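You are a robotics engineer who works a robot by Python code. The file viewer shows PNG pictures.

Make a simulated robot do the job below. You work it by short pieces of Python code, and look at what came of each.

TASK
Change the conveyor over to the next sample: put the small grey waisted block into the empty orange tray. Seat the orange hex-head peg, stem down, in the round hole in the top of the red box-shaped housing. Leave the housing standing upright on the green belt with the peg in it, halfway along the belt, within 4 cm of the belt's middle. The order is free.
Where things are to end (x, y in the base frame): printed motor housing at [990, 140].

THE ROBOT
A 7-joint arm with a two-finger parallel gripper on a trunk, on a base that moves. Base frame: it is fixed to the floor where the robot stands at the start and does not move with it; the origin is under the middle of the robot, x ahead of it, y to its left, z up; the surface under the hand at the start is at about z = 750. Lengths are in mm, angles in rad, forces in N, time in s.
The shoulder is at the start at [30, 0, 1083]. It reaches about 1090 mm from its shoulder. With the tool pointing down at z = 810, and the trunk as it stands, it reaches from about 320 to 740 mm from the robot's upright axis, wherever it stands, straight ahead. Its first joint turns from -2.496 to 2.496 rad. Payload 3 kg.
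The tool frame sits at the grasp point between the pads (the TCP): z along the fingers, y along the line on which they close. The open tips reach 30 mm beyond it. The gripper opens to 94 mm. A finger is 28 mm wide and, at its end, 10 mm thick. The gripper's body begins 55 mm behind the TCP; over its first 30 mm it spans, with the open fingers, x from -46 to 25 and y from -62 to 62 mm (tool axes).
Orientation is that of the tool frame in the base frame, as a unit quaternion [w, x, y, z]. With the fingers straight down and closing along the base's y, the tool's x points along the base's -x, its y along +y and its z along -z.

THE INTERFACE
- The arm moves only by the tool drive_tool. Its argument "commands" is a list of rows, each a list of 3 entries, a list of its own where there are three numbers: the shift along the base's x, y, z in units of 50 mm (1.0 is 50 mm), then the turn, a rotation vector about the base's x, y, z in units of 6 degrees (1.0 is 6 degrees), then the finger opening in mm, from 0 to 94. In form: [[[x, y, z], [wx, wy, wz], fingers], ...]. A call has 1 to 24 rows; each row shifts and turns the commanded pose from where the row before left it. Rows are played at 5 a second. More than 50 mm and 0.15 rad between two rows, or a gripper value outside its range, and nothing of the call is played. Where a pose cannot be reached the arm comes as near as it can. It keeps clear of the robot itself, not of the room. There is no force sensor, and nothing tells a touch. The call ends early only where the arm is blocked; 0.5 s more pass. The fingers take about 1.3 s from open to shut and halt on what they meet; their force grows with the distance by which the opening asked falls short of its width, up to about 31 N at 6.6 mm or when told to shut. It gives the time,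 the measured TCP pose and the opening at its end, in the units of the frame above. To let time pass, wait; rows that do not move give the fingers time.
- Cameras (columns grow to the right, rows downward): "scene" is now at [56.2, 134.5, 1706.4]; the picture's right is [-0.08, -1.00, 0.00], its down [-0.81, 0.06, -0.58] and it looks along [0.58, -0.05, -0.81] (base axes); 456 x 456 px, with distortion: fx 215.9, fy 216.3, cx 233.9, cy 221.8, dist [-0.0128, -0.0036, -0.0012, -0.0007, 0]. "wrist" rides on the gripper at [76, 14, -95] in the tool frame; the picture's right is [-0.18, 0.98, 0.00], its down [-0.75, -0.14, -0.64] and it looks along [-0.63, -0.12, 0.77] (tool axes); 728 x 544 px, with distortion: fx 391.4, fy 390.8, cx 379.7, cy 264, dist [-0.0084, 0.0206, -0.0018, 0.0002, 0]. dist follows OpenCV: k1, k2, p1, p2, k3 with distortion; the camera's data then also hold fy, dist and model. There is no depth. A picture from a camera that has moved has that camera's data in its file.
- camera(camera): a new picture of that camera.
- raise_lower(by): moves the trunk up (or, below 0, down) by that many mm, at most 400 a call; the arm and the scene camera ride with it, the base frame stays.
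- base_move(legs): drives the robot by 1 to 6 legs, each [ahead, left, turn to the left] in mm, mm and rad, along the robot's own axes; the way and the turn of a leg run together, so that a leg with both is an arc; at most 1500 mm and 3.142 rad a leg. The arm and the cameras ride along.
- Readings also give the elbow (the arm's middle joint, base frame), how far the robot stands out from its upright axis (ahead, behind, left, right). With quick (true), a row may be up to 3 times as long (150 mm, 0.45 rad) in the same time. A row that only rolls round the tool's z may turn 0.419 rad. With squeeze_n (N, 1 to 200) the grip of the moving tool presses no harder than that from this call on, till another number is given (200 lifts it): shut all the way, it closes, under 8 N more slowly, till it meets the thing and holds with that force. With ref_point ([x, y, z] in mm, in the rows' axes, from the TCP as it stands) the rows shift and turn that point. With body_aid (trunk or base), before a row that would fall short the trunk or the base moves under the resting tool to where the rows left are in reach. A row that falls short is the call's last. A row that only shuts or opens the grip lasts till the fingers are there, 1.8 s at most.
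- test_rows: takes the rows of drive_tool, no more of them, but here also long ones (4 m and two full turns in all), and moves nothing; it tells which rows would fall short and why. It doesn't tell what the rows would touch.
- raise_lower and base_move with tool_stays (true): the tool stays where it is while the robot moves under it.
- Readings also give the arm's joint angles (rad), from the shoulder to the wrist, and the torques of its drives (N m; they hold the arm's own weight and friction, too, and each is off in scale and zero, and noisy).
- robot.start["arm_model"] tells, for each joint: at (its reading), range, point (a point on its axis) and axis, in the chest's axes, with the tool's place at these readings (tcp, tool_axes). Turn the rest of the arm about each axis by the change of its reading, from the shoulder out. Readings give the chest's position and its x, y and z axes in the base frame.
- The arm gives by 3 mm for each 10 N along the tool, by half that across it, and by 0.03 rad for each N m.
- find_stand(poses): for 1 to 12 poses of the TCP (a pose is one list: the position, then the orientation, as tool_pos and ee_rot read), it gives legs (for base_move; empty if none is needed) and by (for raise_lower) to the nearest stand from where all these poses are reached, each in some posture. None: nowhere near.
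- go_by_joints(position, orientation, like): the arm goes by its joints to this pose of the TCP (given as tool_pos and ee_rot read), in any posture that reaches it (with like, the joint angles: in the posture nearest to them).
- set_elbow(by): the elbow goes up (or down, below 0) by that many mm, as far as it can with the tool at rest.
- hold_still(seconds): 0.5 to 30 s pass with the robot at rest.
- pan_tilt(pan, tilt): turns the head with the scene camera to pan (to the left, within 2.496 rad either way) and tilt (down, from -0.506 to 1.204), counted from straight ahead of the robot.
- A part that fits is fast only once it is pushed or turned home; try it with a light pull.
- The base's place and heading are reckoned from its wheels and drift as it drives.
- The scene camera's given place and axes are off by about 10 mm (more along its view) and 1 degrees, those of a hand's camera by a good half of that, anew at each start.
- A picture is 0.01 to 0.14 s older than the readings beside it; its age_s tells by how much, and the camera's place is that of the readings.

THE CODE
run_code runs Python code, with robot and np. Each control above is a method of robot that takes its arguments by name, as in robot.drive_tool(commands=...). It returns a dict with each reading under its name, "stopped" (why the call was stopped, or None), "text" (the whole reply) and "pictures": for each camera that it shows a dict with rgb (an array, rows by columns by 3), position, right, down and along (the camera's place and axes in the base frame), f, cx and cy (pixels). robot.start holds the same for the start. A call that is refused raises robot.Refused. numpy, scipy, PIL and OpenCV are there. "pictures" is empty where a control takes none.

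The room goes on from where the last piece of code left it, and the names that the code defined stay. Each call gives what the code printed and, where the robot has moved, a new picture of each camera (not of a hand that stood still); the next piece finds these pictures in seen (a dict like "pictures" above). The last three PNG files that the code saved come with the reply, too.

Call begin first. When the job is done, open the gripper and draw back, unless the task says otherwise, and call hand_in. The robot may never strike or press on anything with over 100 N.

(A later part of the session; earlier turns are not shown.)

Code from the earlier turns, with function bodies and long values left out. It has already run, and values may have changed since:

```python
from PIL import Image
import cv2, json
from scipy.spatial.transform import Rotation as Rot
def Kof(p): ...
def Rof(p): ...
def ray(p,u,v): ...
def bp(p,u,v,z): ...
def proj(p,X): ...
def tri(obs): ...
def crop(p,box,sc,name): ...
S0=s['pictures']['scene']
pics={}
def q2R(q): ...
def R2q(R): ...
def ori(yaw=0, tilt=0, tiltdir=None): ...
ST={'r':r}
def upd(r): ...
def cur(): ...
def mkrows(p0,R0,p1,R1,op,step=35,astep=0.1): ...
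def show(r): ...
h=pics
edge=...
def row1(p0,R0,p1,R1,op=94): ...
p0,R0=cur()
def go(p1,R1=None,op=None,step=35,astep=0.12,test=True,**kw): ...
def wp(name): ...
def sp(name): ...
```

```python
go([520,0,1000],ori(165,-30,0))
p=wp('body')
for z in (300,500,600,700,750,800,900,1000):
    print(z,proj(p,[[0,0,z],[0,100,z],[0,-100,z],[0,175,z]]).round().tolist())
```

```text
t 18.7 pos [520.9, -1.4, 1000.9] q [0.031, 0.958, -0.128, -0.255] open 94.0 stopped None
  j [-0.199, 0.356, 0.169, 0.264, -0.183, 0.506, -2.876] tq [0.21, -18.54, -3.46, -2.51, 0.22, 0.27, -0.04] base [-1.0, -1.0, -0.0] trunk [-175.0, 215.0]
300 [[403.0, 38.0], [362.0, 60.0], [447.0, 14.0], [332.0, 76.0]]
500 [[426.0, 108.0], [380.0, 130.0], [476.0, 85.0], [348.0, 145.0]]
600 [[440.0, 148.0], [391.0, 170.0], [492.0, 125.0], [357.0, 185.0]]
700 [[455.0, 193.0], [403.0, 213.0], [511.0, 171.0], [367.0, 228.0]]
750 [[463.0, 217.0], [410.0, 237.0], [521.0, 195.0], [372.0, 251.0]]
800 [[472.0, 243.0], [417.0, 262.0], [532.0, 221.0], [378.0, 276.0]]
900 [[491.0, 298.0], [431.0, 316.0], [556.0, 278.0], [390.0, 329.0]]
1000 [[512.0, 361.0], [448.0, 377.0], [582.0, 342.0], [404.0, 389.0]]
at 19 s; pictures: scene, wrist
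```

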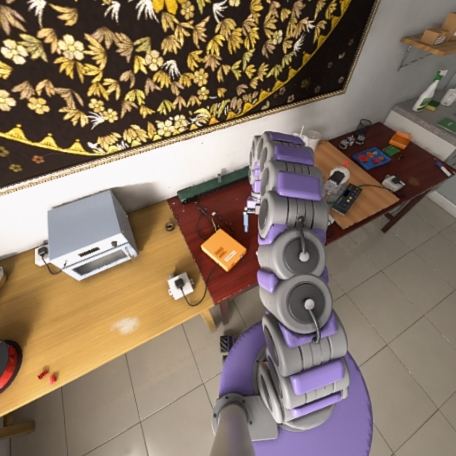

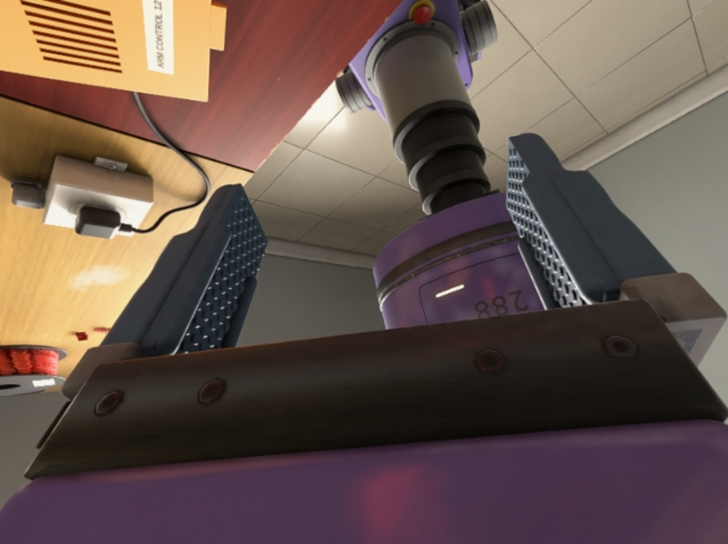

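```python
o,d=ray(pics['body'],462,203); print('drum bottom',o+d*(175-o[0])/d[0])
go([600,0,1030],ori(165,0,0))
go([600,0,1030],ori(80)); go([600,0,1030],ori(0))
r=upd(robot.base_move(legs=[[0,0,0.40],[30,-250,0]])); show(r); print(r['text'])
robot.pan_tilt(pan=0.0,tilt=1.0)
```

```text
drum bottom [175.   -14.11 814.  ]
t 20.2 pos [598.3, 1.6, 1029.7] q [0.002, 0.992, -0.129, -0.001] open 94.0 stopped None
  j [-0.152, 0.283, 0.145, 0.344, -0.244, 0.304, -2.796] tq [0.98, -15.8, -3.64, -3.82, 0.1, 0.31, -0.06] base [-1.1, -1.0, -0.0] trunk [-175.0, 215.0]
t 23.1 pos [600.3, 0.7, 1028.7] q [0.0, -0.642, 0.767, -0.001] open 94.0 stopped None
  j [-0.009, 0.286, 0.007, 0.347, -0.014, 0.297, -1.388] tq [0.64, -18.31, -1.09, -3.36, 0.11, 0.03, -0.12] base [-1.0, -1.0, -0.0] trunk [-175.0, 215.0]
t 25.9 pos [601.7, -2.0, 1028.1] q [0.0, 0.001, 1.0, 0.002] open 94.0 stopped None
  j [0.131, 0.286, -0.122, 0.342, 0.208, 0.304, -0.072] tq [0.56, -18.14, 0.47, -2.65, 0.16, -0.19, -0.11] base [-1.0, -1.0, -0.0] trunk [-175.0, 215.0]
t 29.2 pos [675.5, 19.5, 1029.2] q [0.001, -0.197, 0.98, -0.004] open 94.0 stopped None
  j [0.129, 0.286, -0.122, 0.342, 0.208, 0.304, -0.073] tq [1.5, -17.86, -0.47, -2.61, 0.08, 0.07, 0.13] base [123.3, -223.2, 0.398] trunk [-175.0, 215.0]
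t: 29.2
tool_pos: [675.5, 19.5, 1029.2]
ee_rot: [0.001, -0.197, 0.98, -0.004]
opening: 94.0
joint angles: [0.129, 0.286, -0.122, 0.342, 0.208, 0.304, -0.073]
joint torques: [1.5, -17.86, -0.47, -2.61, 0.08, 0.07, 0.13]
elbow: [522.2, -47.9, 1427.2]
trunk travel left (down, up): [-175.0, 215.0]
robot x, y, heading: [123.3, -223.2, 0.398]
stands out: [656.0, 288.0, 260.0, 268.0]
chest position: [121.7, -207.6, 1167.5]
chest axes: [[0.9232, 0.3843, -0.0029], [-0.3843, 0.9231, -0.0111], [-0.0016, 0.0114, 0.9999]]
head pan, tilt: [-0.08, 0.949]
at 30 s; pictures: scene, wrist
```

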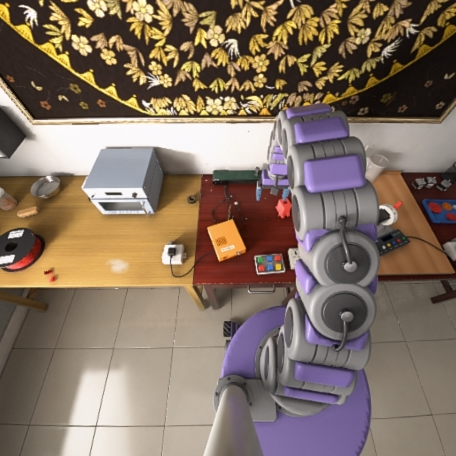

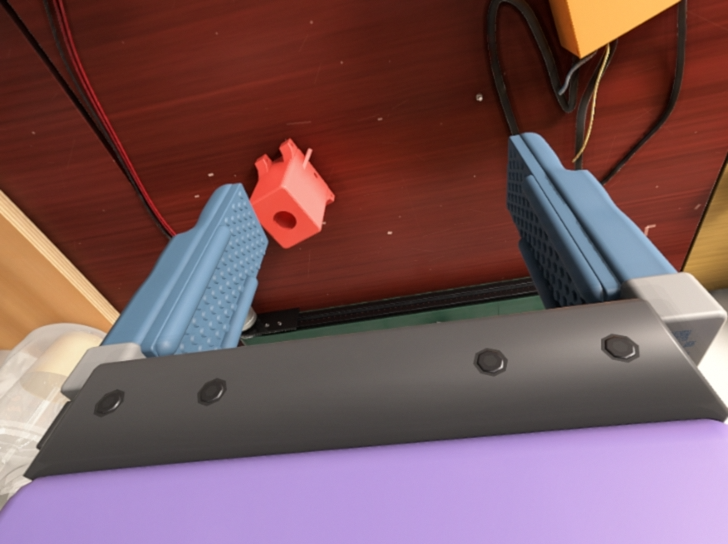

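```python
TH=22.9; c_,s_=np.cos(np.radians(TH)),np.sin(np.radians(TH))
def T(n,t,z): return np.array([n*c_-t*s_,n*s_+t*c_,z])
def NT(X): X=np.array(X,float); return np.array([X[0]*c_+X[1]*s_,-X[0]*s_+X[1]*c_,X[2]])
print(NT([990,140,0]),NT([123.3,-223.2,0]))
upd(robot.hold_still(seconds=0.5)); show(ST['r'])
go(T(740,-258,990),ori(TH+5,20)); 
robot.hold_still(seconds=0.5)
p=wp('b1')
```

```text
[ 966.45 -256.27    0.  ] [  26.73 -253.59    0.  ]
t 30.8 pos [675.9, 15.9, 1028.9] q [-0.001, -0.198, 0.98, 0.0] open 94.0 stopped None
  j [0.129, 0.286, -0.124, 0.342, 0.208, 0.304, -0.072] tq [1.76, -17.9, 0.39, -2.98, 0.07, -0.03, -0.06] base [127.8, -219.6, 0.391] trunk [-175.0, 215.0]
t 32.0 pos [785.6, 40.4, 991.4] q [0.166, -0.238, 0.956, 0.045] open 94.0 stopped None
  j [0.11, 0.342, -0.068, 0.312, 0.204, 0.173, -0.236] tq [-0.44, -17.91, -1.05, -7.23, 0.34, 0.74, -0.08] base [123.0, -222.0, 0.397] trunk [-175.0, 215.0]
at 32 s; pictures: scene, wrist
```

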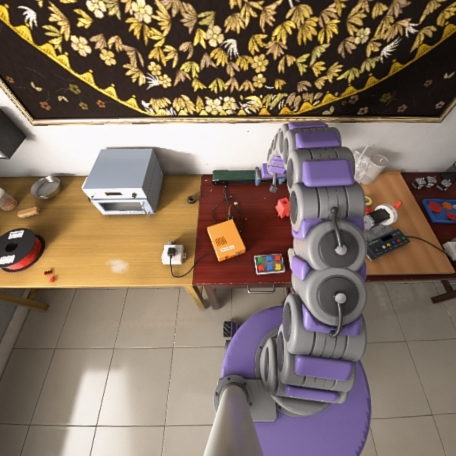

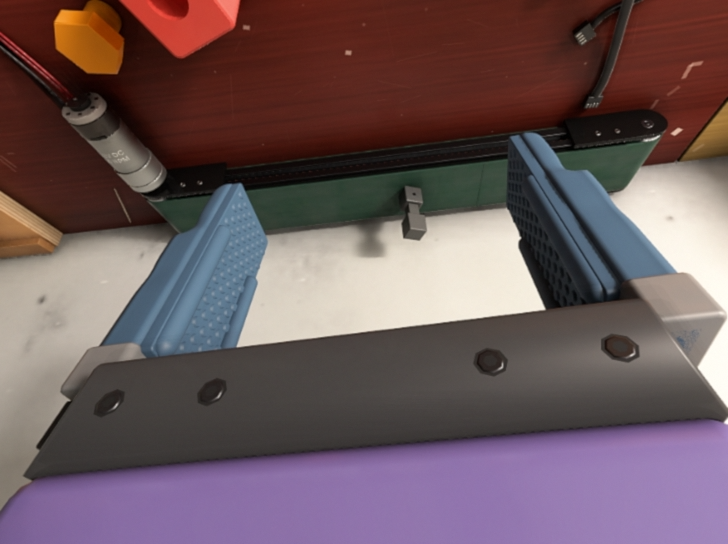

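```python
for i in range(4):
    show(upd(robot.hold_still(seconds=0.7)))
wp('b1')
go(T(760,-400,960),ori(TH+25,20)); upd(robot.hold_still(seconds=1.5)); wp('b2')
go(T(760,-120,960),ori(TH-15,20)); upd(robot.hold_still(seconds=1.5)); wp('b3')
Image.fromarray(pics['b2']['rgb']).save('a.png')
```

```text
t 33.2 pos [784.7, 42.3, 992.4] q [0.169, -0.239, 0.955, 0.044] open 94.0 stopped None
  j [0.11, 0.342, -0.07, 0.314, 0.204, 0.169, -0.232] tq [0.17, -19.82, -0.63, -3.52, 0.21, -0.44, -0.08] base [125.3, -223.2, 0.395] trunk [-175.0, 215.0]
t 33.9 pos [784.6, 42.4, 992.3] q [0.169, -0.239, 0.955, 0.044] open 94.0 stopped None
  j [0.11, 0.342, -0.07, 0.314, 0.204, 0.169, -0.232] tq [0.52, -19.76, -0.76, -3.89, 0.28, -0.53, -0.05] base [125.2, -223.1, 0.395] trunk [-175.0, 215.0]
t 34.6 pos [784.6, 42.5, 992.3] q [0.169, -0.239, 0.955, 0.044] open 94.0 stopped None
  j [0.11, 0.342, -0.07, 0.314, 0.204, 0.169, -0.232] tq [0.09, -19.65, -0.68, -3.62, 0.25, -0.33, -0.04] base [125.2, -223.1, 0.395] trunk [-175.0, 215.0]
t 35.3 pos [784.6, 42.6, 992.3] q [0.169, -0.239, 0.955, 0.044] open 94.0 stopped None
  j [0.11, 0.342, -0.07, 0.314, 0.204, 0.169, -0.232] tq [0.25, -19.63, -0.58, -3.85, 0.24, -0.34, -0.1] base [125.2, -223.1, 0.395] trunk [-175.0, 215.0]
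t 36.6 pos [855.7, -71.6, 958.7] q [0.16, -0.397, 0.901, 0.069] open 94.0 stopped None
  j [0.14, 0.414, 0.113, 0.218, 0.25, 0.262, -0.958] tq [0.83, -21.46, -2.04, 0.58, 0.64, -1.53, -0.15] base [125.2, -222.9, 0.395] trunk [-175.0, 215.0]
t 40.1 pos [744.7, 187.9, 957.7] q [0.175, -0.067, 0.982, 0.011] open 94.0 stopped None
  j [0.021, 0.403, -0.22, 0.229, -0.103, 0.236, 0.74] tq [0.41, -20.71, 0.5, -2.68, -0.19, -1.22, -0.09] base [125.2, -223.0, 0.395] trunk [-175.0, 215.0]
at 42 s; pictures: scene, wrist, a.png
```

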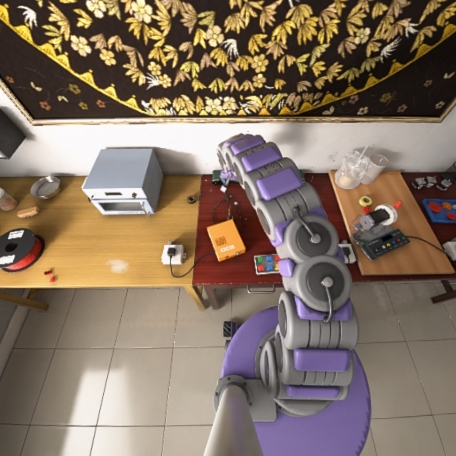

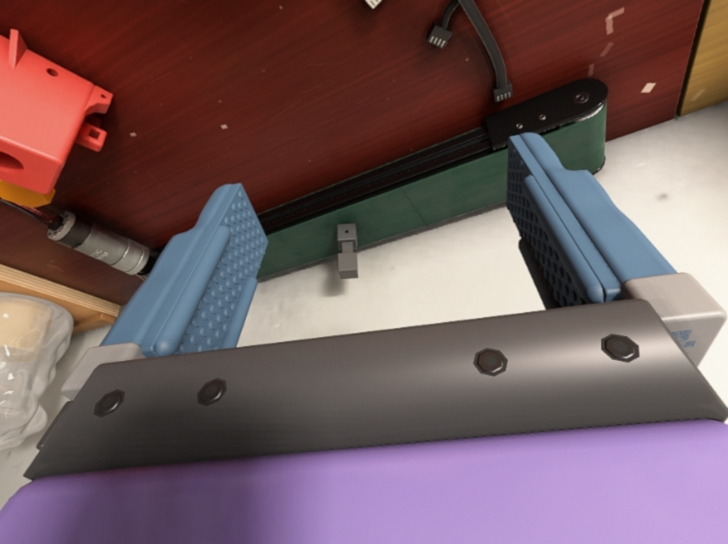

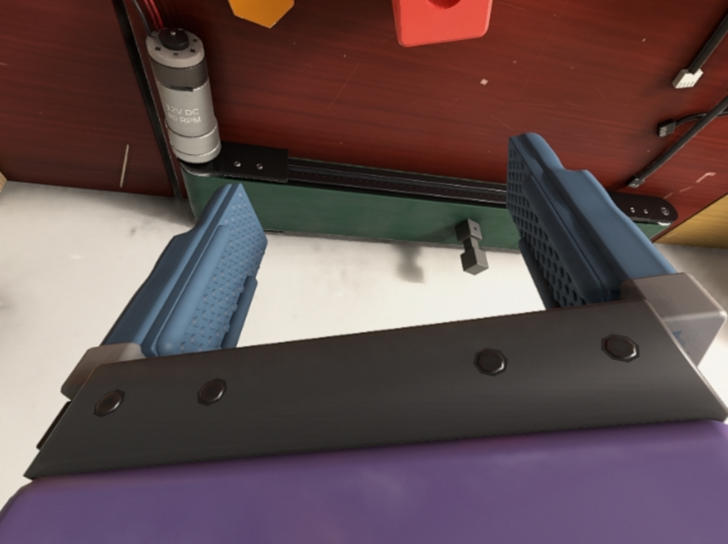

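```python
from PIL import ImageDraw
def tile(items,name,half=40,sc=8,gam=0.7):
    ims=[]
    for p,u,v in items:
        u=int(round(u));v=int(round(v))
        a=(255*(p['rgb']/255.)**gam).astype(np.uint8)
        im=Image.fromarray(a).crop((u-half,v-half,u+half,v+half)).resize((2*half*sc,2*half*sc),Image.BICUBIC)
        d=ImageDraw.Draw(im); st=10 if half<=60 else 20
        for x in range((u-half)//st*st+st,u+half,st):
            X=(x-(u-half)+.5)*sc; d.line([X,0,X,8],fill='yellow'); d.text((X-8,9),str(x),fill='yellow')
            for y in range((v-half)//st*st+st,v+half,st):
                Y=(y-(v-half)+.5)*sc; d.ellipse([X-1,Y-1,X+1,Y+1],fill='cyan')
        for y in range((v-half)//st*st+st,v+half,st):
            Y=(y-(v-half)+.5)*sc; d.line([0,Y,8,Y],fill='yellow'); d.text((10,Y-5),str(y),fill='yellow')
        ims.append(np.array(im))
    Image.fromarray(np.hstack(ims)).save(name)
tile([(pics['b1'],413,213),(pics['b2'],471,247),(pics['b3'],347,250)],'a.png',half=38,sc=8)
Image.fromarray(pics['b1']['rgb']).resize((1456,1088),Image.BICUBIC).save('b.png')
```

```text
at 42 s; pictures: a.png, b.png
```

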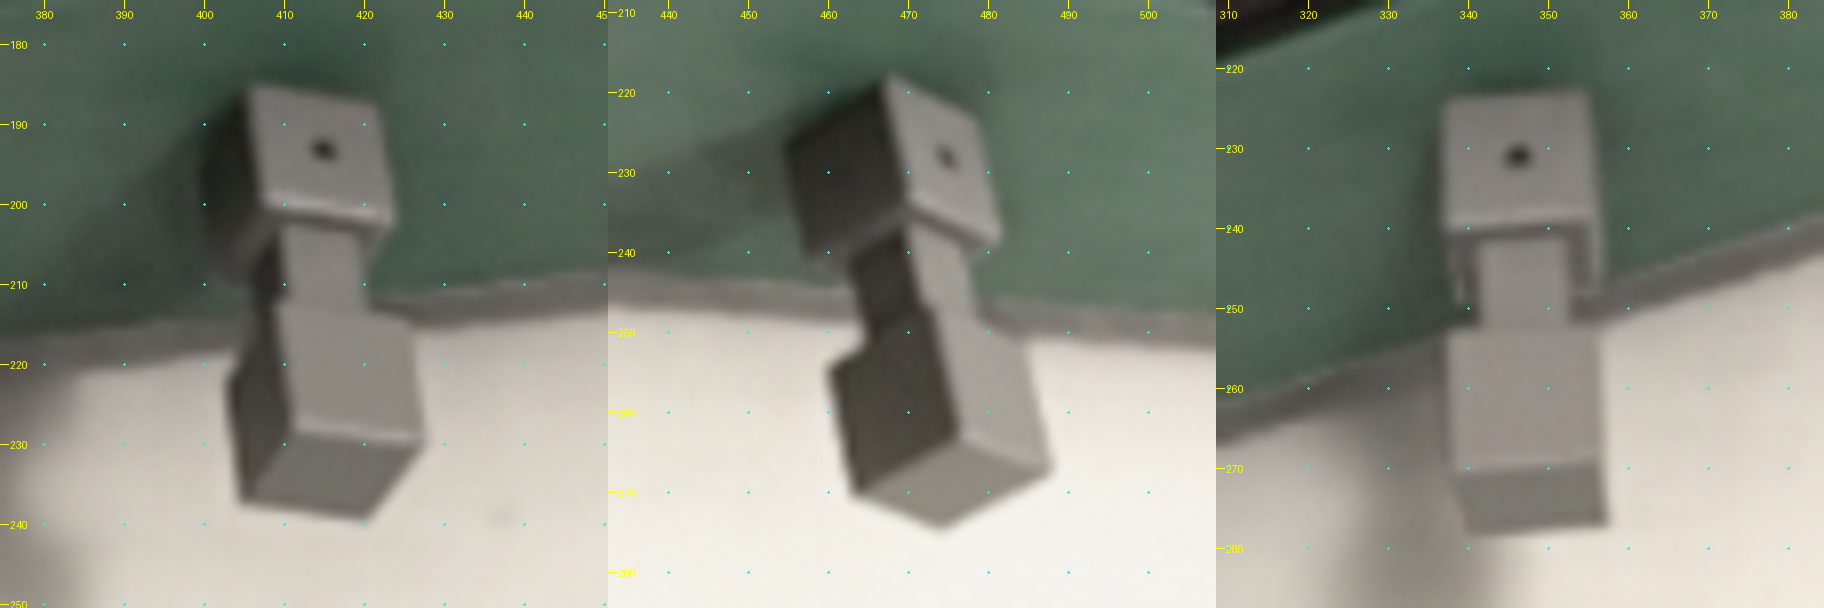

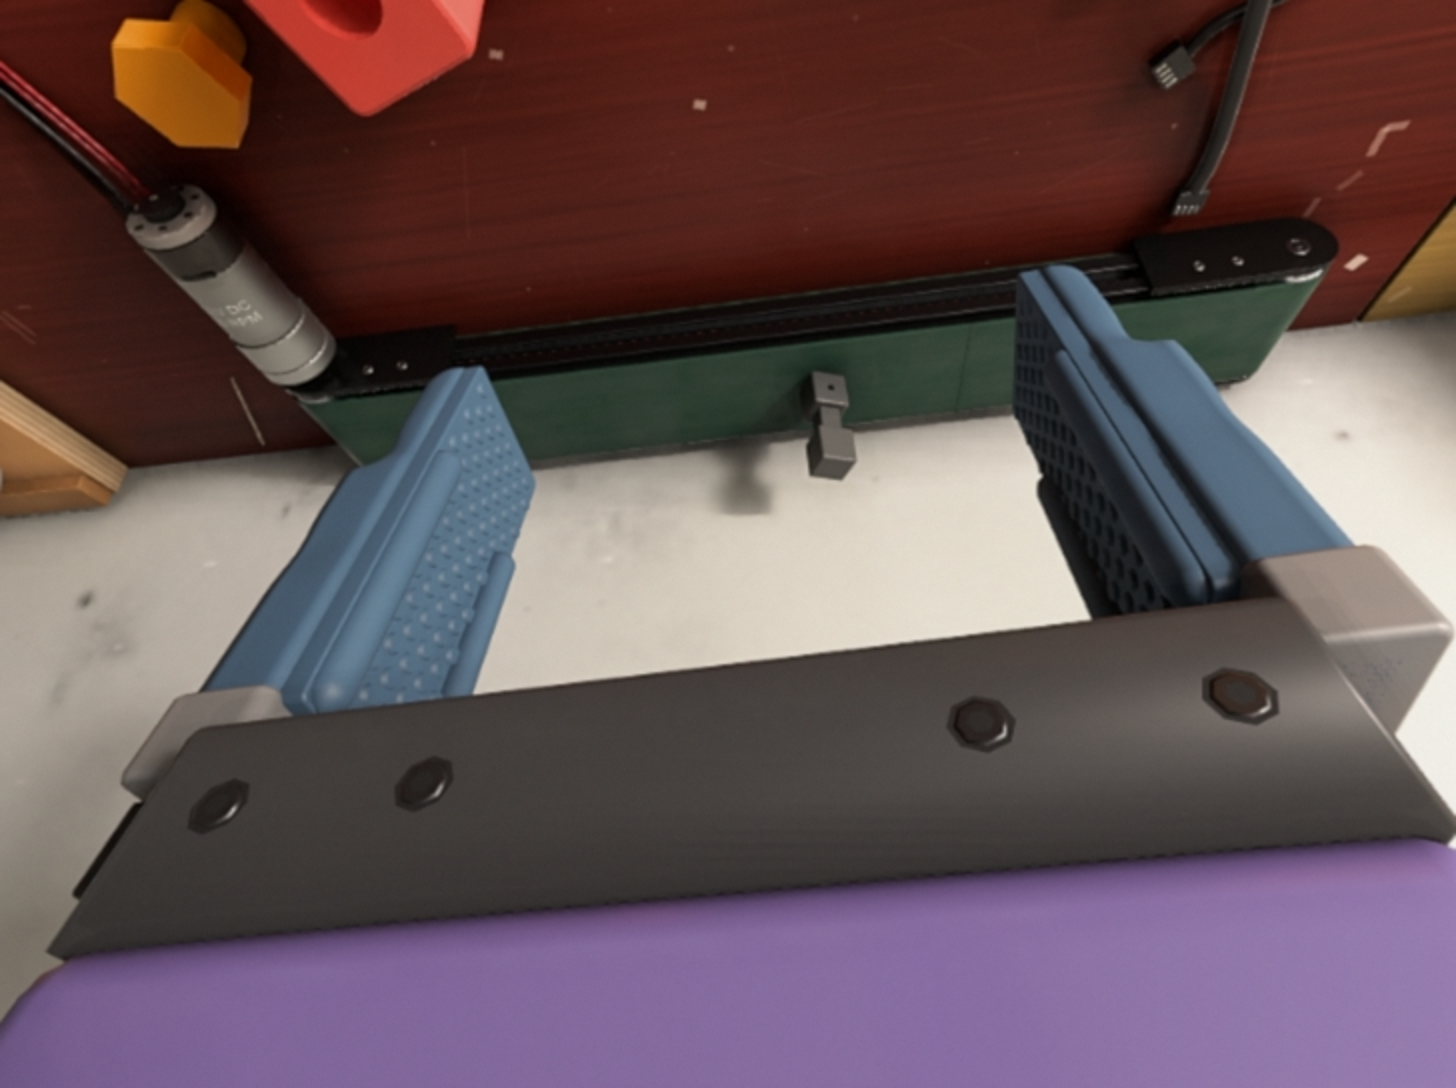

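```python
P=pics
F={'dot':[('b1',414.8,193.2),('b2',474.7,228.2),('b3',346.3,231)],
'botR':[('b1',405.7,185.2),('b2',467.5,218),('b3',337,224)],
'botL':[('b1',421.5,187.5),('b2',478.5,223.3),('b3',355,222.8)],
'topFR':[('b1',411.3,228),('b2',476.3,263),('b3',338.3,270)],
'topFL':[('b1',427.5,229.7),('b2',488,267),('b3',356.5,268.8)],
'topBR':[('b1',404.5,237.5),('b2',463,270.3),('b3',340,278.3)],
'topBL':[('b1',420.5,239.3),('b2',474.3,274.7),('b3',357.6,277)],
'axleL':[('b1',649,123),('b2',666.5,211),('b3',582,98)],
'scrL1':[('b1',618.5,130),('b2',646,211.5),('b3',542,117)],
'scrL2':[('b1',599.5,132.5),('b2',632,209),('b3',519.5,125.5)],
'scrR1':[('b1',184,184.5),('b2',237,164)],
'scrR2':[('b1',201,182.5),('b2',260,167)],
'chip':[('b1',349.5,52),('b2',484,82),('b3',224,126.5)],
}
for k,l in F.items():
    X,e=tri([(P[a],u,v) for a,u,v in l]); print(k,NT(X),[x.tolist() for x in e])
```

```text
dot [ 953.94 -233.04  786.16] [[0.3, 0.5], [-0.0, -0.5], [-0.2, 0.0]]
botR [ 949.93 -241.57  777.03] [[0.3, 0.2], [-0.1, -0.4], [-0.1, 0.3]]
botL [ 957.68 -224.69  776.21] [[0.4, 0.5], [-0.1, -0.4], [-0.3, -0.1]]
topFR [ 951.81 -241.59  830.95] [[0.2, 0.3], [-0.0, -0.4], [-0.1, 0.1]]
topFL [ 958.39 -225.26  830.66] [[0.4, 0.5], [-0.1, -0.1], [-0.3, -0.4]]
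topBR [ 967.33 -248.66  831.  ] [[0.3, 0.3], [-0.1, -0.4], [-0.2, 0.1]]
topBL [ 974.51 -232.3   830.7 ] [[0.3, 0.5], [-0.0, -0.5], [-0.1, 0.0]]
axleL [918.86  -0.91 759.98] [[0.7, 0.7], [-0.3, 0.1], [-0.6, -0.9]]
scrL1 [919.01 -31.88 764.39] [[0.0, 0.8], [0.1, -0.1], [-0.2, -0.7]]
scrL2 [920.27 -49.39 762.98] [[-0.4, 0.5], [0.1, 0.5], [-0.1, -1.0]]
scrR1 [ 926.03 -470.08  766.07] [[0.2, 0.9], [0.1, -1.1]]
scrR2 [ 924.06 -450.82  767.83] [[0.2, 1.0], [0.1, -1.2]]
chip [ 823.98 -280.52  739.28] [[0.9, 1.0], [-0.1, -1.3], [-0.2, 0.4]]
at 42 s; pictures: none, as the robot has not moved
```

```python
def look(name,P,R,wait=1.2):
    r=go(P,R)
    if r is None: return
    r=upd(robot.hold_still(seconds=wait)); p=wp(name); p['tp']=np.array(r['tool_pos']); p['q']=r['ee_rot']; return p
go(T(680,-300,1000),ori(TH,5))
look('o1',T(690,-390,940),ori(TH+5,5))
look('o2',T(720,-470,940),ori(TH+60,5,TH))
look('o3',T(720,-330,940),ori(TH-50,5,TH))
Image.fromarray(np.hstack([pics['o1']['rgb'],pics['o2']['rgb']])).save('a.png')
```

```text
t 43.9 pos [745.4, -11.2, 1000.0] q [0.043, -0.198, 0.979, 0.011] open 94.0 stopped None
  j [0.091, 0.333, -0.012, 0.3, 0.03, 0.283, -0.093] tq [0.61, -19.07, -1.21, -3.09, 0.17, -0.07, -0.06] base [125.2, -223.1, 0.395] trunk [-175.0, 215.0]
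t 45.2 pos [783.8, -92.4, 941.9] q [0.04, -0.241, 0.97, 0.01] open 94.0 stopped None
  j [0.162, 0.387, 0.051, 0.267, -0.016, 0.278, -0.339] tq [0.24, -20.24, -1.99, -3.59, 0.15, -0.09, -0.05] base [125.2, -223.0, 0.395] trunk [-175.0, 215.0]
t 48.7 pos [846.3, -153.6, 938.3] q [0.043, -0.662, 0.748, -0.015] open 94.0 stopped None
  j [0.307, 0.445, 0.014, 0.168, 0.028, 0.347, -1.4] tq [1.11, -22.09, -1.29, 0.25, 0.27, -1.52, -0.09] base [125.3, -223.1, 0.395] trunk [-175.0, 215.0]
t 53.5 pos [791.5, -23.8, 940.1] q [0.033, 0.233, 0.972, 0.024] open 94.0 stopped None
  j [-0.066, 0.412, 0.141, 0.22, -0.093, 0.312, 0.716] tq [1.14, -20.36, -2.56, -3.6, 0.28, -0.18, -0.1] base [125.2, -223.1, 0.395] trunk [-175.0, 215.0]
at 55 s; pictures: scene, wrist, a.png
```

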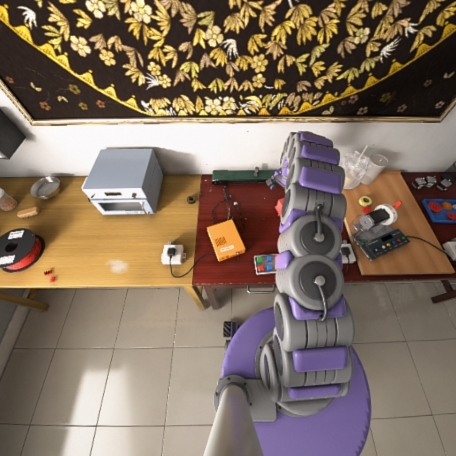

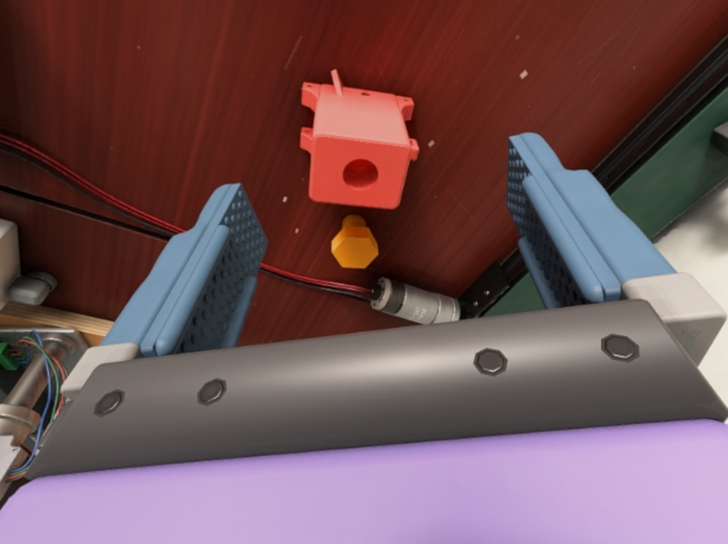

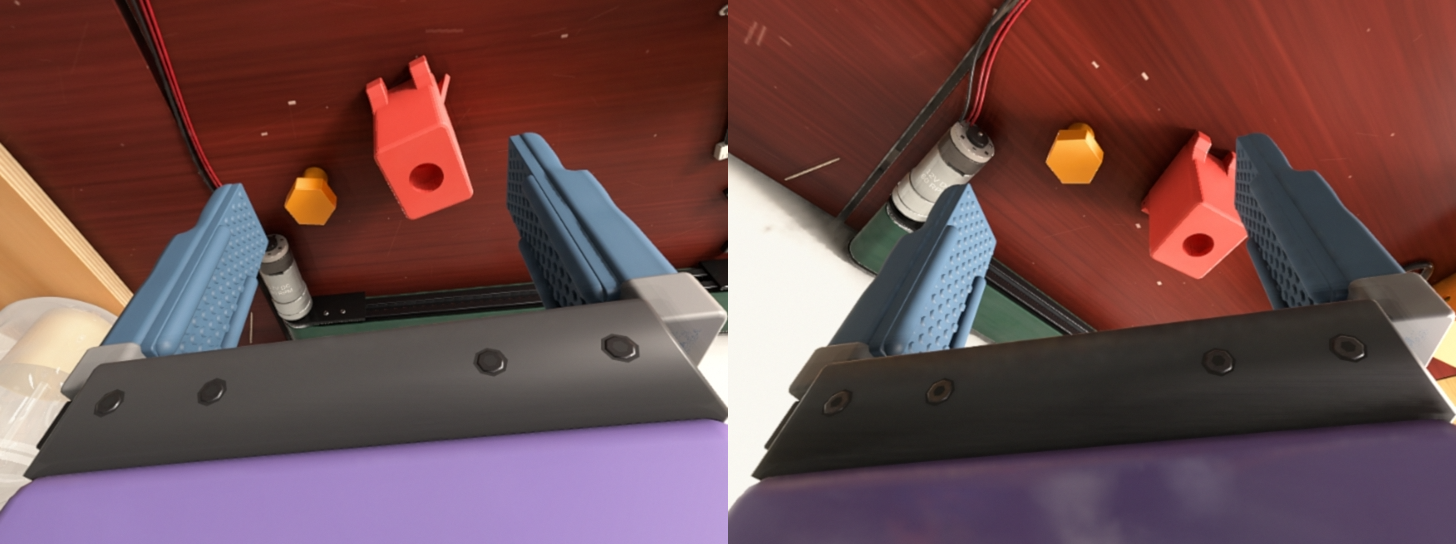

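```python
tile([(P['o1'],420,140),(P['o2'],468,205),(P['o3'],360,140)],'a.png',half=84,sc=4,gam=1.0)
tile([(P['o1'],311,197),(P['o2'],347,153),(P['o3'],354,241)],'b.png',half=38,sc=8,gam=1.0)
```

```text
at 55 s; pictures: b.png
```

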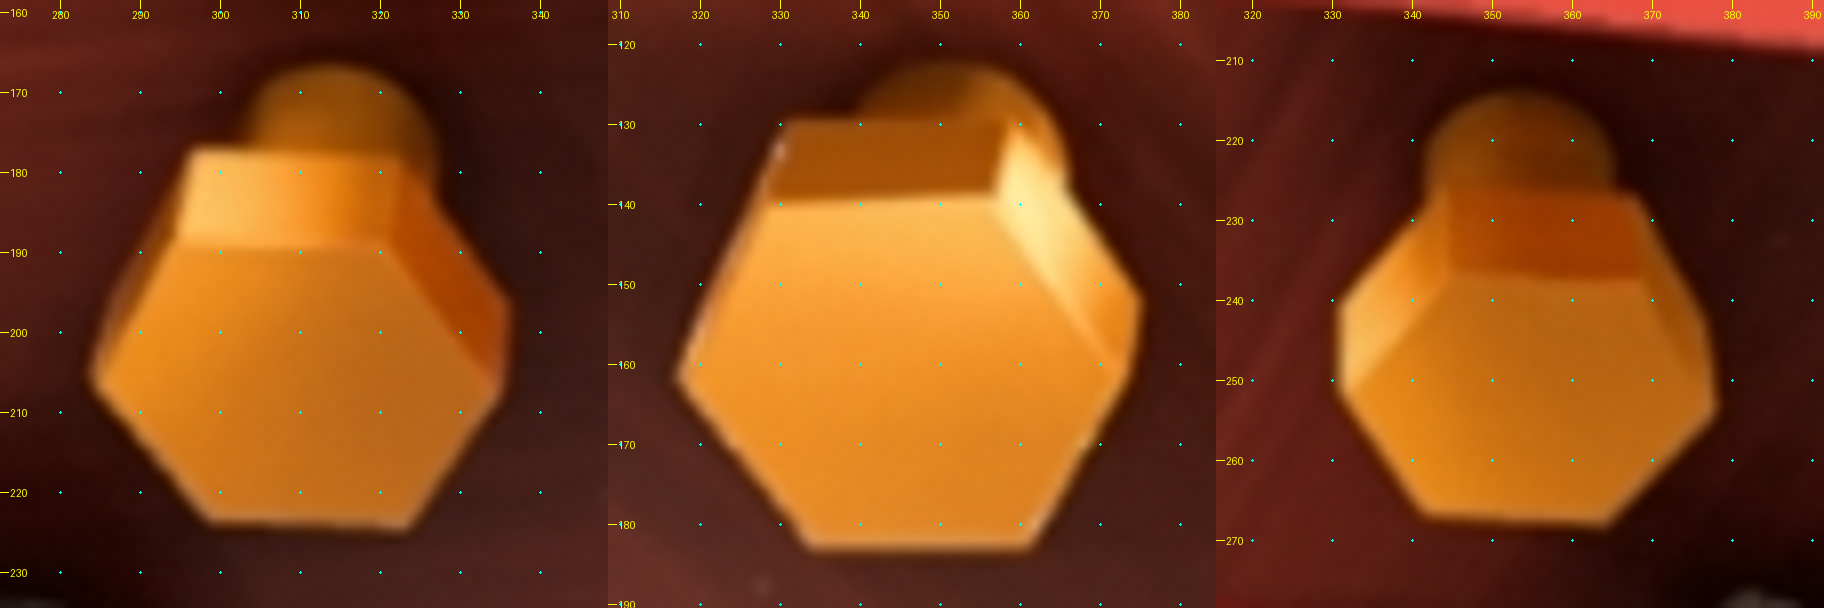

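View /workdir/runs/start0/a.png

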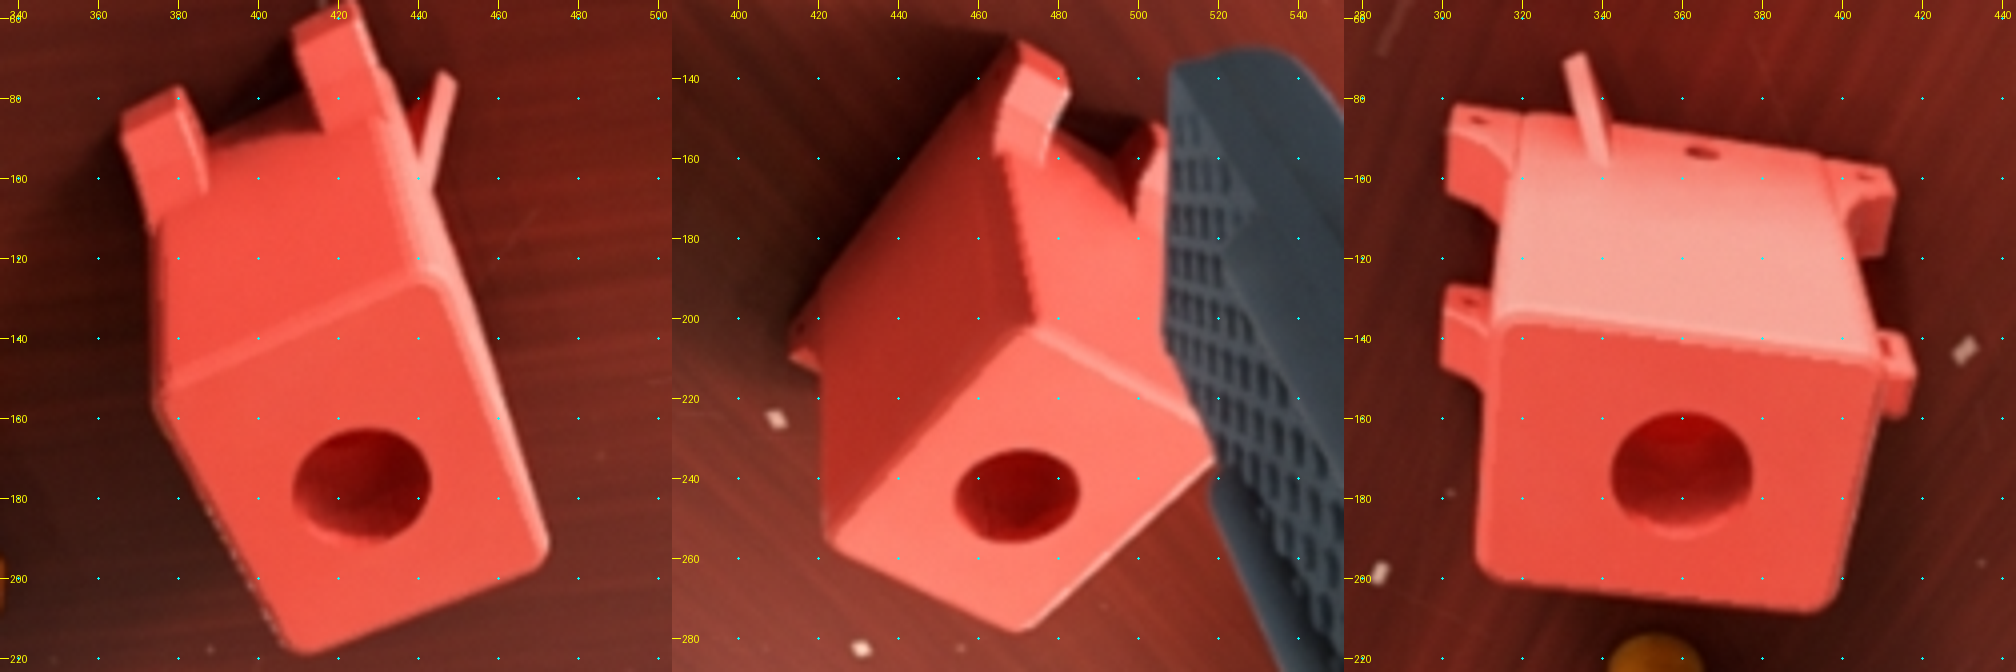

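```python
from scipy.optimize import least_squares
F2={'A':[('o1',294.5,188.5),('o2',357,138.7),('o3',331,251.5)],
'B':[('o1',321,189.5),('o2',373.3,161),('o3',344.3,236.3)],
'C':[('o1',335,207.3),('o2',361.3,183),('o3',369,237.5)],
'D':[('o1',323.5,224.8),('o2',333.7,183),('o3',378.3,253.5)],
'E':[('o1',298.8,223.8),('o2',317,161.5),('o3',364.3,268.3)],
'F':[('o1',283.7,205.5),('o2',328,140.3),('o3',341.5,267)],
'Ab':[('o1',296.5,177),('o2',359,129.3),('o3',331,241)],
'Bb':[('o1',322.5,178),('o2',375.3,151.7),('o3',344.3,226)],
'hole':[('o1',426,177),('o2',469.7,244.3),('o3',360,174.3)],
}
def blob(p,u,v,h=6):
    g=p['rgb'][int(v)-h:int(v)+h+1,int(u)-h:int(u)+h+1,1].astype(float)
    w=np.clip(g-(np.median(g)+0.35*(g.max()-np.median(g))),0,None); yy,xx=np.mgrid[-h:h+1,-h:h+1]
    return int(u)+(w*xx).sum()/w.sum(),int(v)+(w*yy).sum()/w.sum()
ch={'c1':[('o1',292,103),('o2',417,76),('o3',285,199)],'c2':[('o1',264,133),('o2',367,64),('o3',297,231)],
'chip':[('b1',349.5,52),('b2',484,82),('b3',224,126.5),('o3',523,75)],'c4':[('o3',431,144),('o2',409,225),('b3',133,134),('b1',248,27)]}
for k,l in ch.items(): F2[k]=[(a,)+blob(P[a],u,v) for a,u,v in l]
FA={**F,**F2}
def corr(p,x):
    q=dict(p); R=Rof(p); q['position']=np.array(p['position'])+R@x[:3]; R2=R@Rot.from_rotvec(x[3:6]).as_matrix()
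    q['right'],q['down'],q['along']=R2.T; return q
def res(x,FA):
    out=[]; C={}
    for k,l in FA.items():
        for a,_,_ in l:
            if a not in C: C[a]=corr(P[a],x)
        X,_=tri([(C[a],u,v) for a,u,v in l])
        for a,u,v in l: out+=list(proj(C[a],X)[0]-[u,v])
    return np.r_[out,x[:3]/5*0.7,x[3:6]/0.01*0.7]
for k,l in F2.items():
    X,e=tri([(P[a],u,v) for a,u,v in l]); print(k,NT(X),[x.tolist() for x in e])
sol=least_squares(res,np.zeros(6),args=(FA,),x_scale=[1,1,1,.002,.002,.002],loss='soft_l1'); CX=sol.x; print(CX[:3],np.degrees(CX[3:]),np.std(res(np.zeros(6),FA)),np.std(sol.fun))
for k,l in FA.items():
    X,e=tri([(corr(P[a],CX),u,v) for a,u,v in l]); print(k,NT(X),[x.tolist() for x in e])
```

```text
A [ 762.83 -460.28  775.72] [[2.2, 0.7], [2.1, -3.8], [1.4, 2.2]]
B [ 765.65 -440.57  775.53] [[2.0, 0.4], [1.7, -3.1], [1.3, 2.2]]
C [ 784.42 -432.83  775.06] [[2.3, 1.2], [1.6, -3.6], [0.9, 2.0]]
D [ 800.9  -445.48  774.53] [[2.2, 0.7], [1.7, -3.5], [1.2, 2.4]]
E [ 797.64 -465.64  774.93] [[2.0, 0.9], [1.6, -3.5], [0.9, 1.9]]
F [ 778.41 -472.46  775.86] [[2.7, 1.8], [2.3, -4.9], [1.0, 2.1]]
Ab [ 762.56 -460.56  760.99] [[2.4, 1.4], [2.3, -4.2], [1.2, 2.0]]
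Bb [ 765.31 -440.4   761.18] [[2.2, 1.2], [1.7, -3.5], [0.9, 1.8]]
hole [ 738.56 -364.37  814.91] [[1.7, 1.4], [2.1, -3.0], [1.7, 2.1]]
c1 [ 715.1  -456.15  733.1 ] [[2.8, 1.2], [2.4, -4.3], [1.4, 2.1]]
c2 [ 737.29 -484.26  732.84] [[2.9, 1.0], [2.1, -4.5], [1.2, 2.1]]
chip [ 824.34 -279.04  739.  ] [[2.7, 1.1], [1.7, -0.2], [1.7, 0.1], [-5.5, 4.4]]
c4 [ 797.32 -354.44  737.02] [[-2.9, 4.7], [3.9, -2.0], [3.6, 0.9], [2.8, 2.5]]
[ 3.89 -0.85  2.9 ] [-1.04 -0.16 -0.01] 1.73083761308697 0.5927719601261242
dot [ 956.6  -231.33  793.09] [[0.5, 0.2], [-0.2, -0.1], [-0.3, -0.1]]
botR [ 952.68 -239.78  784.1 ] [[0.5, -0.2], [-0.3, 0.1], [-0.2, 0.1]]
botL [ 960.37 -223.13  783.4 ] [[0.6, 0.1], [-0.3, 0.1], [-0.4, -0.2]]
topFR [ 954.15 -239.59  837.02] [[0.4, 0.0], [-0.2, 0.1], [-0.3, -0.1]]
topFL [ 960.69 -223.46  836.81] [[0.6, 0.2], [-0.3, 0.3], [-0.5, -0.5]]
topBR [ 969.48 -246.64  837.34] [[0.5, 0.1], [-0.2, 0.1], [-0.3, -0.1]]
topBL [ 976.62 -230.48  837.13] [[0.4, 0.2], [-0.2, -0.1], [-0.3, -0.1]]
axleL [921.9   -3.05 767.27] [[1.3, 0.2], [-0.5, -0.3], [-0.7, 0.2]]
scrL1 [922.16 -33.27 771.42] [[0.6, 0.3], [-0.2, -0.4], [-0.3, 0.2]]
scrL2 [923.49 -50.43 769.99] [[0.1, 0.0], [-0.1, 0.2], [-0.1, -0.2]]
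scrR1 [ 928.14 -465.3   773.04] [[0.0, -0.0], [0.0, 0.0]]
scrR2 [ 926.31 -446.32  774.67] [[0.0, 0.0], [0.0, -0.1]]
chip [ 828.51 -278.37  744.83] [[0.3, 0.2], [-0.4, -0.2], [-0.6, -0.0], [0.7, -0.5]]
A [ 762.94 -456.07  785.05] [[0.9, 0.6], [-0.4, -0.6], [-0.6, -0.0]]
B [ 765.71 -436.97  784.82] [[0.8, 0.3], [-0.5, -0.2], [-0.6, 0.0]]
C [ 783.84 -429.46  784.6 ] [[1.2, 1.0], [-0.5, -0.9], [-0.9, -0.1]]
D [ 799.73 -441.7   784.32] [[1.2, 0.4], [-0.4, -0.8], [-0.5, 0.4]]
E [ 796.54 -461.23  784.73] [[0.9, 0.7], [-0.6, -0.5], [-0.8, -0.2]]
F [ 777.95 -467.85  785.41] [[1.5, 1.6], [-0.1, -1.6], [-0.8, -0.1]]
Ab [ 762.67 -456.29  771.26] [[1.1, 1.3], [-0.0, -1.2], [-0.6, -0.2]]
Bb [ 765.38 -436.8   771.38] [[1.1, 1.1], [-0.5, -0.7], [-0.9, -0.3]]
hole [ 739.47 -362.89  821.76] [[0.8, 1.5], [-0.3, -0.7], [-1.1, -0.6]]
c1 [ 717.05 -451.96  744.75] [[1.2, 1.2], [0.1, -1.2], [-0.5, 0.0]]
c2 [ 738.26 -478.98  745.02] [[1.4, 1.0], [-0.2, -1.2], [-0.6, 0.1]]
c4 [ 800.06 -351.85  744.38] [[0.3, -0.1], [0.3, -0.4], [-0.0, 0.1], [0.0, 0.5]]
at 55 s; pictures: none, as the robot has not moved
```

```python
def rect(p,cn,ct,z,half=50,sc=6,gam=1.0,grid=10):
    # top view: up = +n, left = +t
    g=(np.arange(2*half*sc)+.5)/sc-half
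    tt,nn=np.meshgrid(ct-g,cn-g)
    X=np.stack([nn*c_-tt*s_,nn*s_+tt*c_,np.full_like(nn,z)],-1).reshape(-1,3)
    c=(X-p['position'])@Rof(p); x=c[:,0]/c[:,2];y=c[:,1]/c[:,2];r2=x*x+y*y;k1,k2,p1,p2,k3=p['dist']
    f=1+k1*r2+k2*r2*r2; xd=x*f+2*p1*x*y+p2*(r2+2*x*x); yd=y*f+p1*(r2+2*y*y)+2*p2*x*y
    u=(xd*p['f']+p['cx']).reshape(nn.shape).astype(np.float32);v=(yd*p['fy']+p['cy']).reshape(nn.shape).astype(np.float32)
    a=cv2.remap(p['rgb'],u,v,cv2.INTER_CUBIC)
    if not grid: return a
    a=(255*(a/255.)**gam).astype(np.uint8); im=Image.fromarray(a); d=ImageDraw.Draw(im)
    for n in range(int((cn-half)//grid+1)*grid,int(cn+half),grid):
        Y=(cn+half-n)*sc; d.text((2,Y-5),str(n),fill='yellow')
        for t in range(int((ct-half)//grid+1)*grid,int(ct+half),grid):
            X_=(ct+half-t)*sc; d.ellipse([X_-1,Y-1,X_+1,Y+1],fill='cyan')
    for t in range(int((ct-half)//grid+1)*grid,int(ct+half),grid): d.text(((ct+half-t)*sc-12,2),str(t),fill='yellow')
    return np.array(im)
C=lambda k:corr(P[k],CX)
Image.fromarray(np.hstack([rect(C(k),740,-363,821.8) for k in('o1','o2','o3')])).save('c.png')
Image.fromarray(np.hstack([rect(C(k),740,-363,746,60,5) for k in('o1','o2','o3')])).save('d.png')
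Image.fromarray(np.hstack([rect(C(k),781,-449,745,25,12,0.7,5) for k in('o1','o2','o3')])).save('e.png')
```

```text
at 55 s; pictures: c.png, d.png, e.png
```

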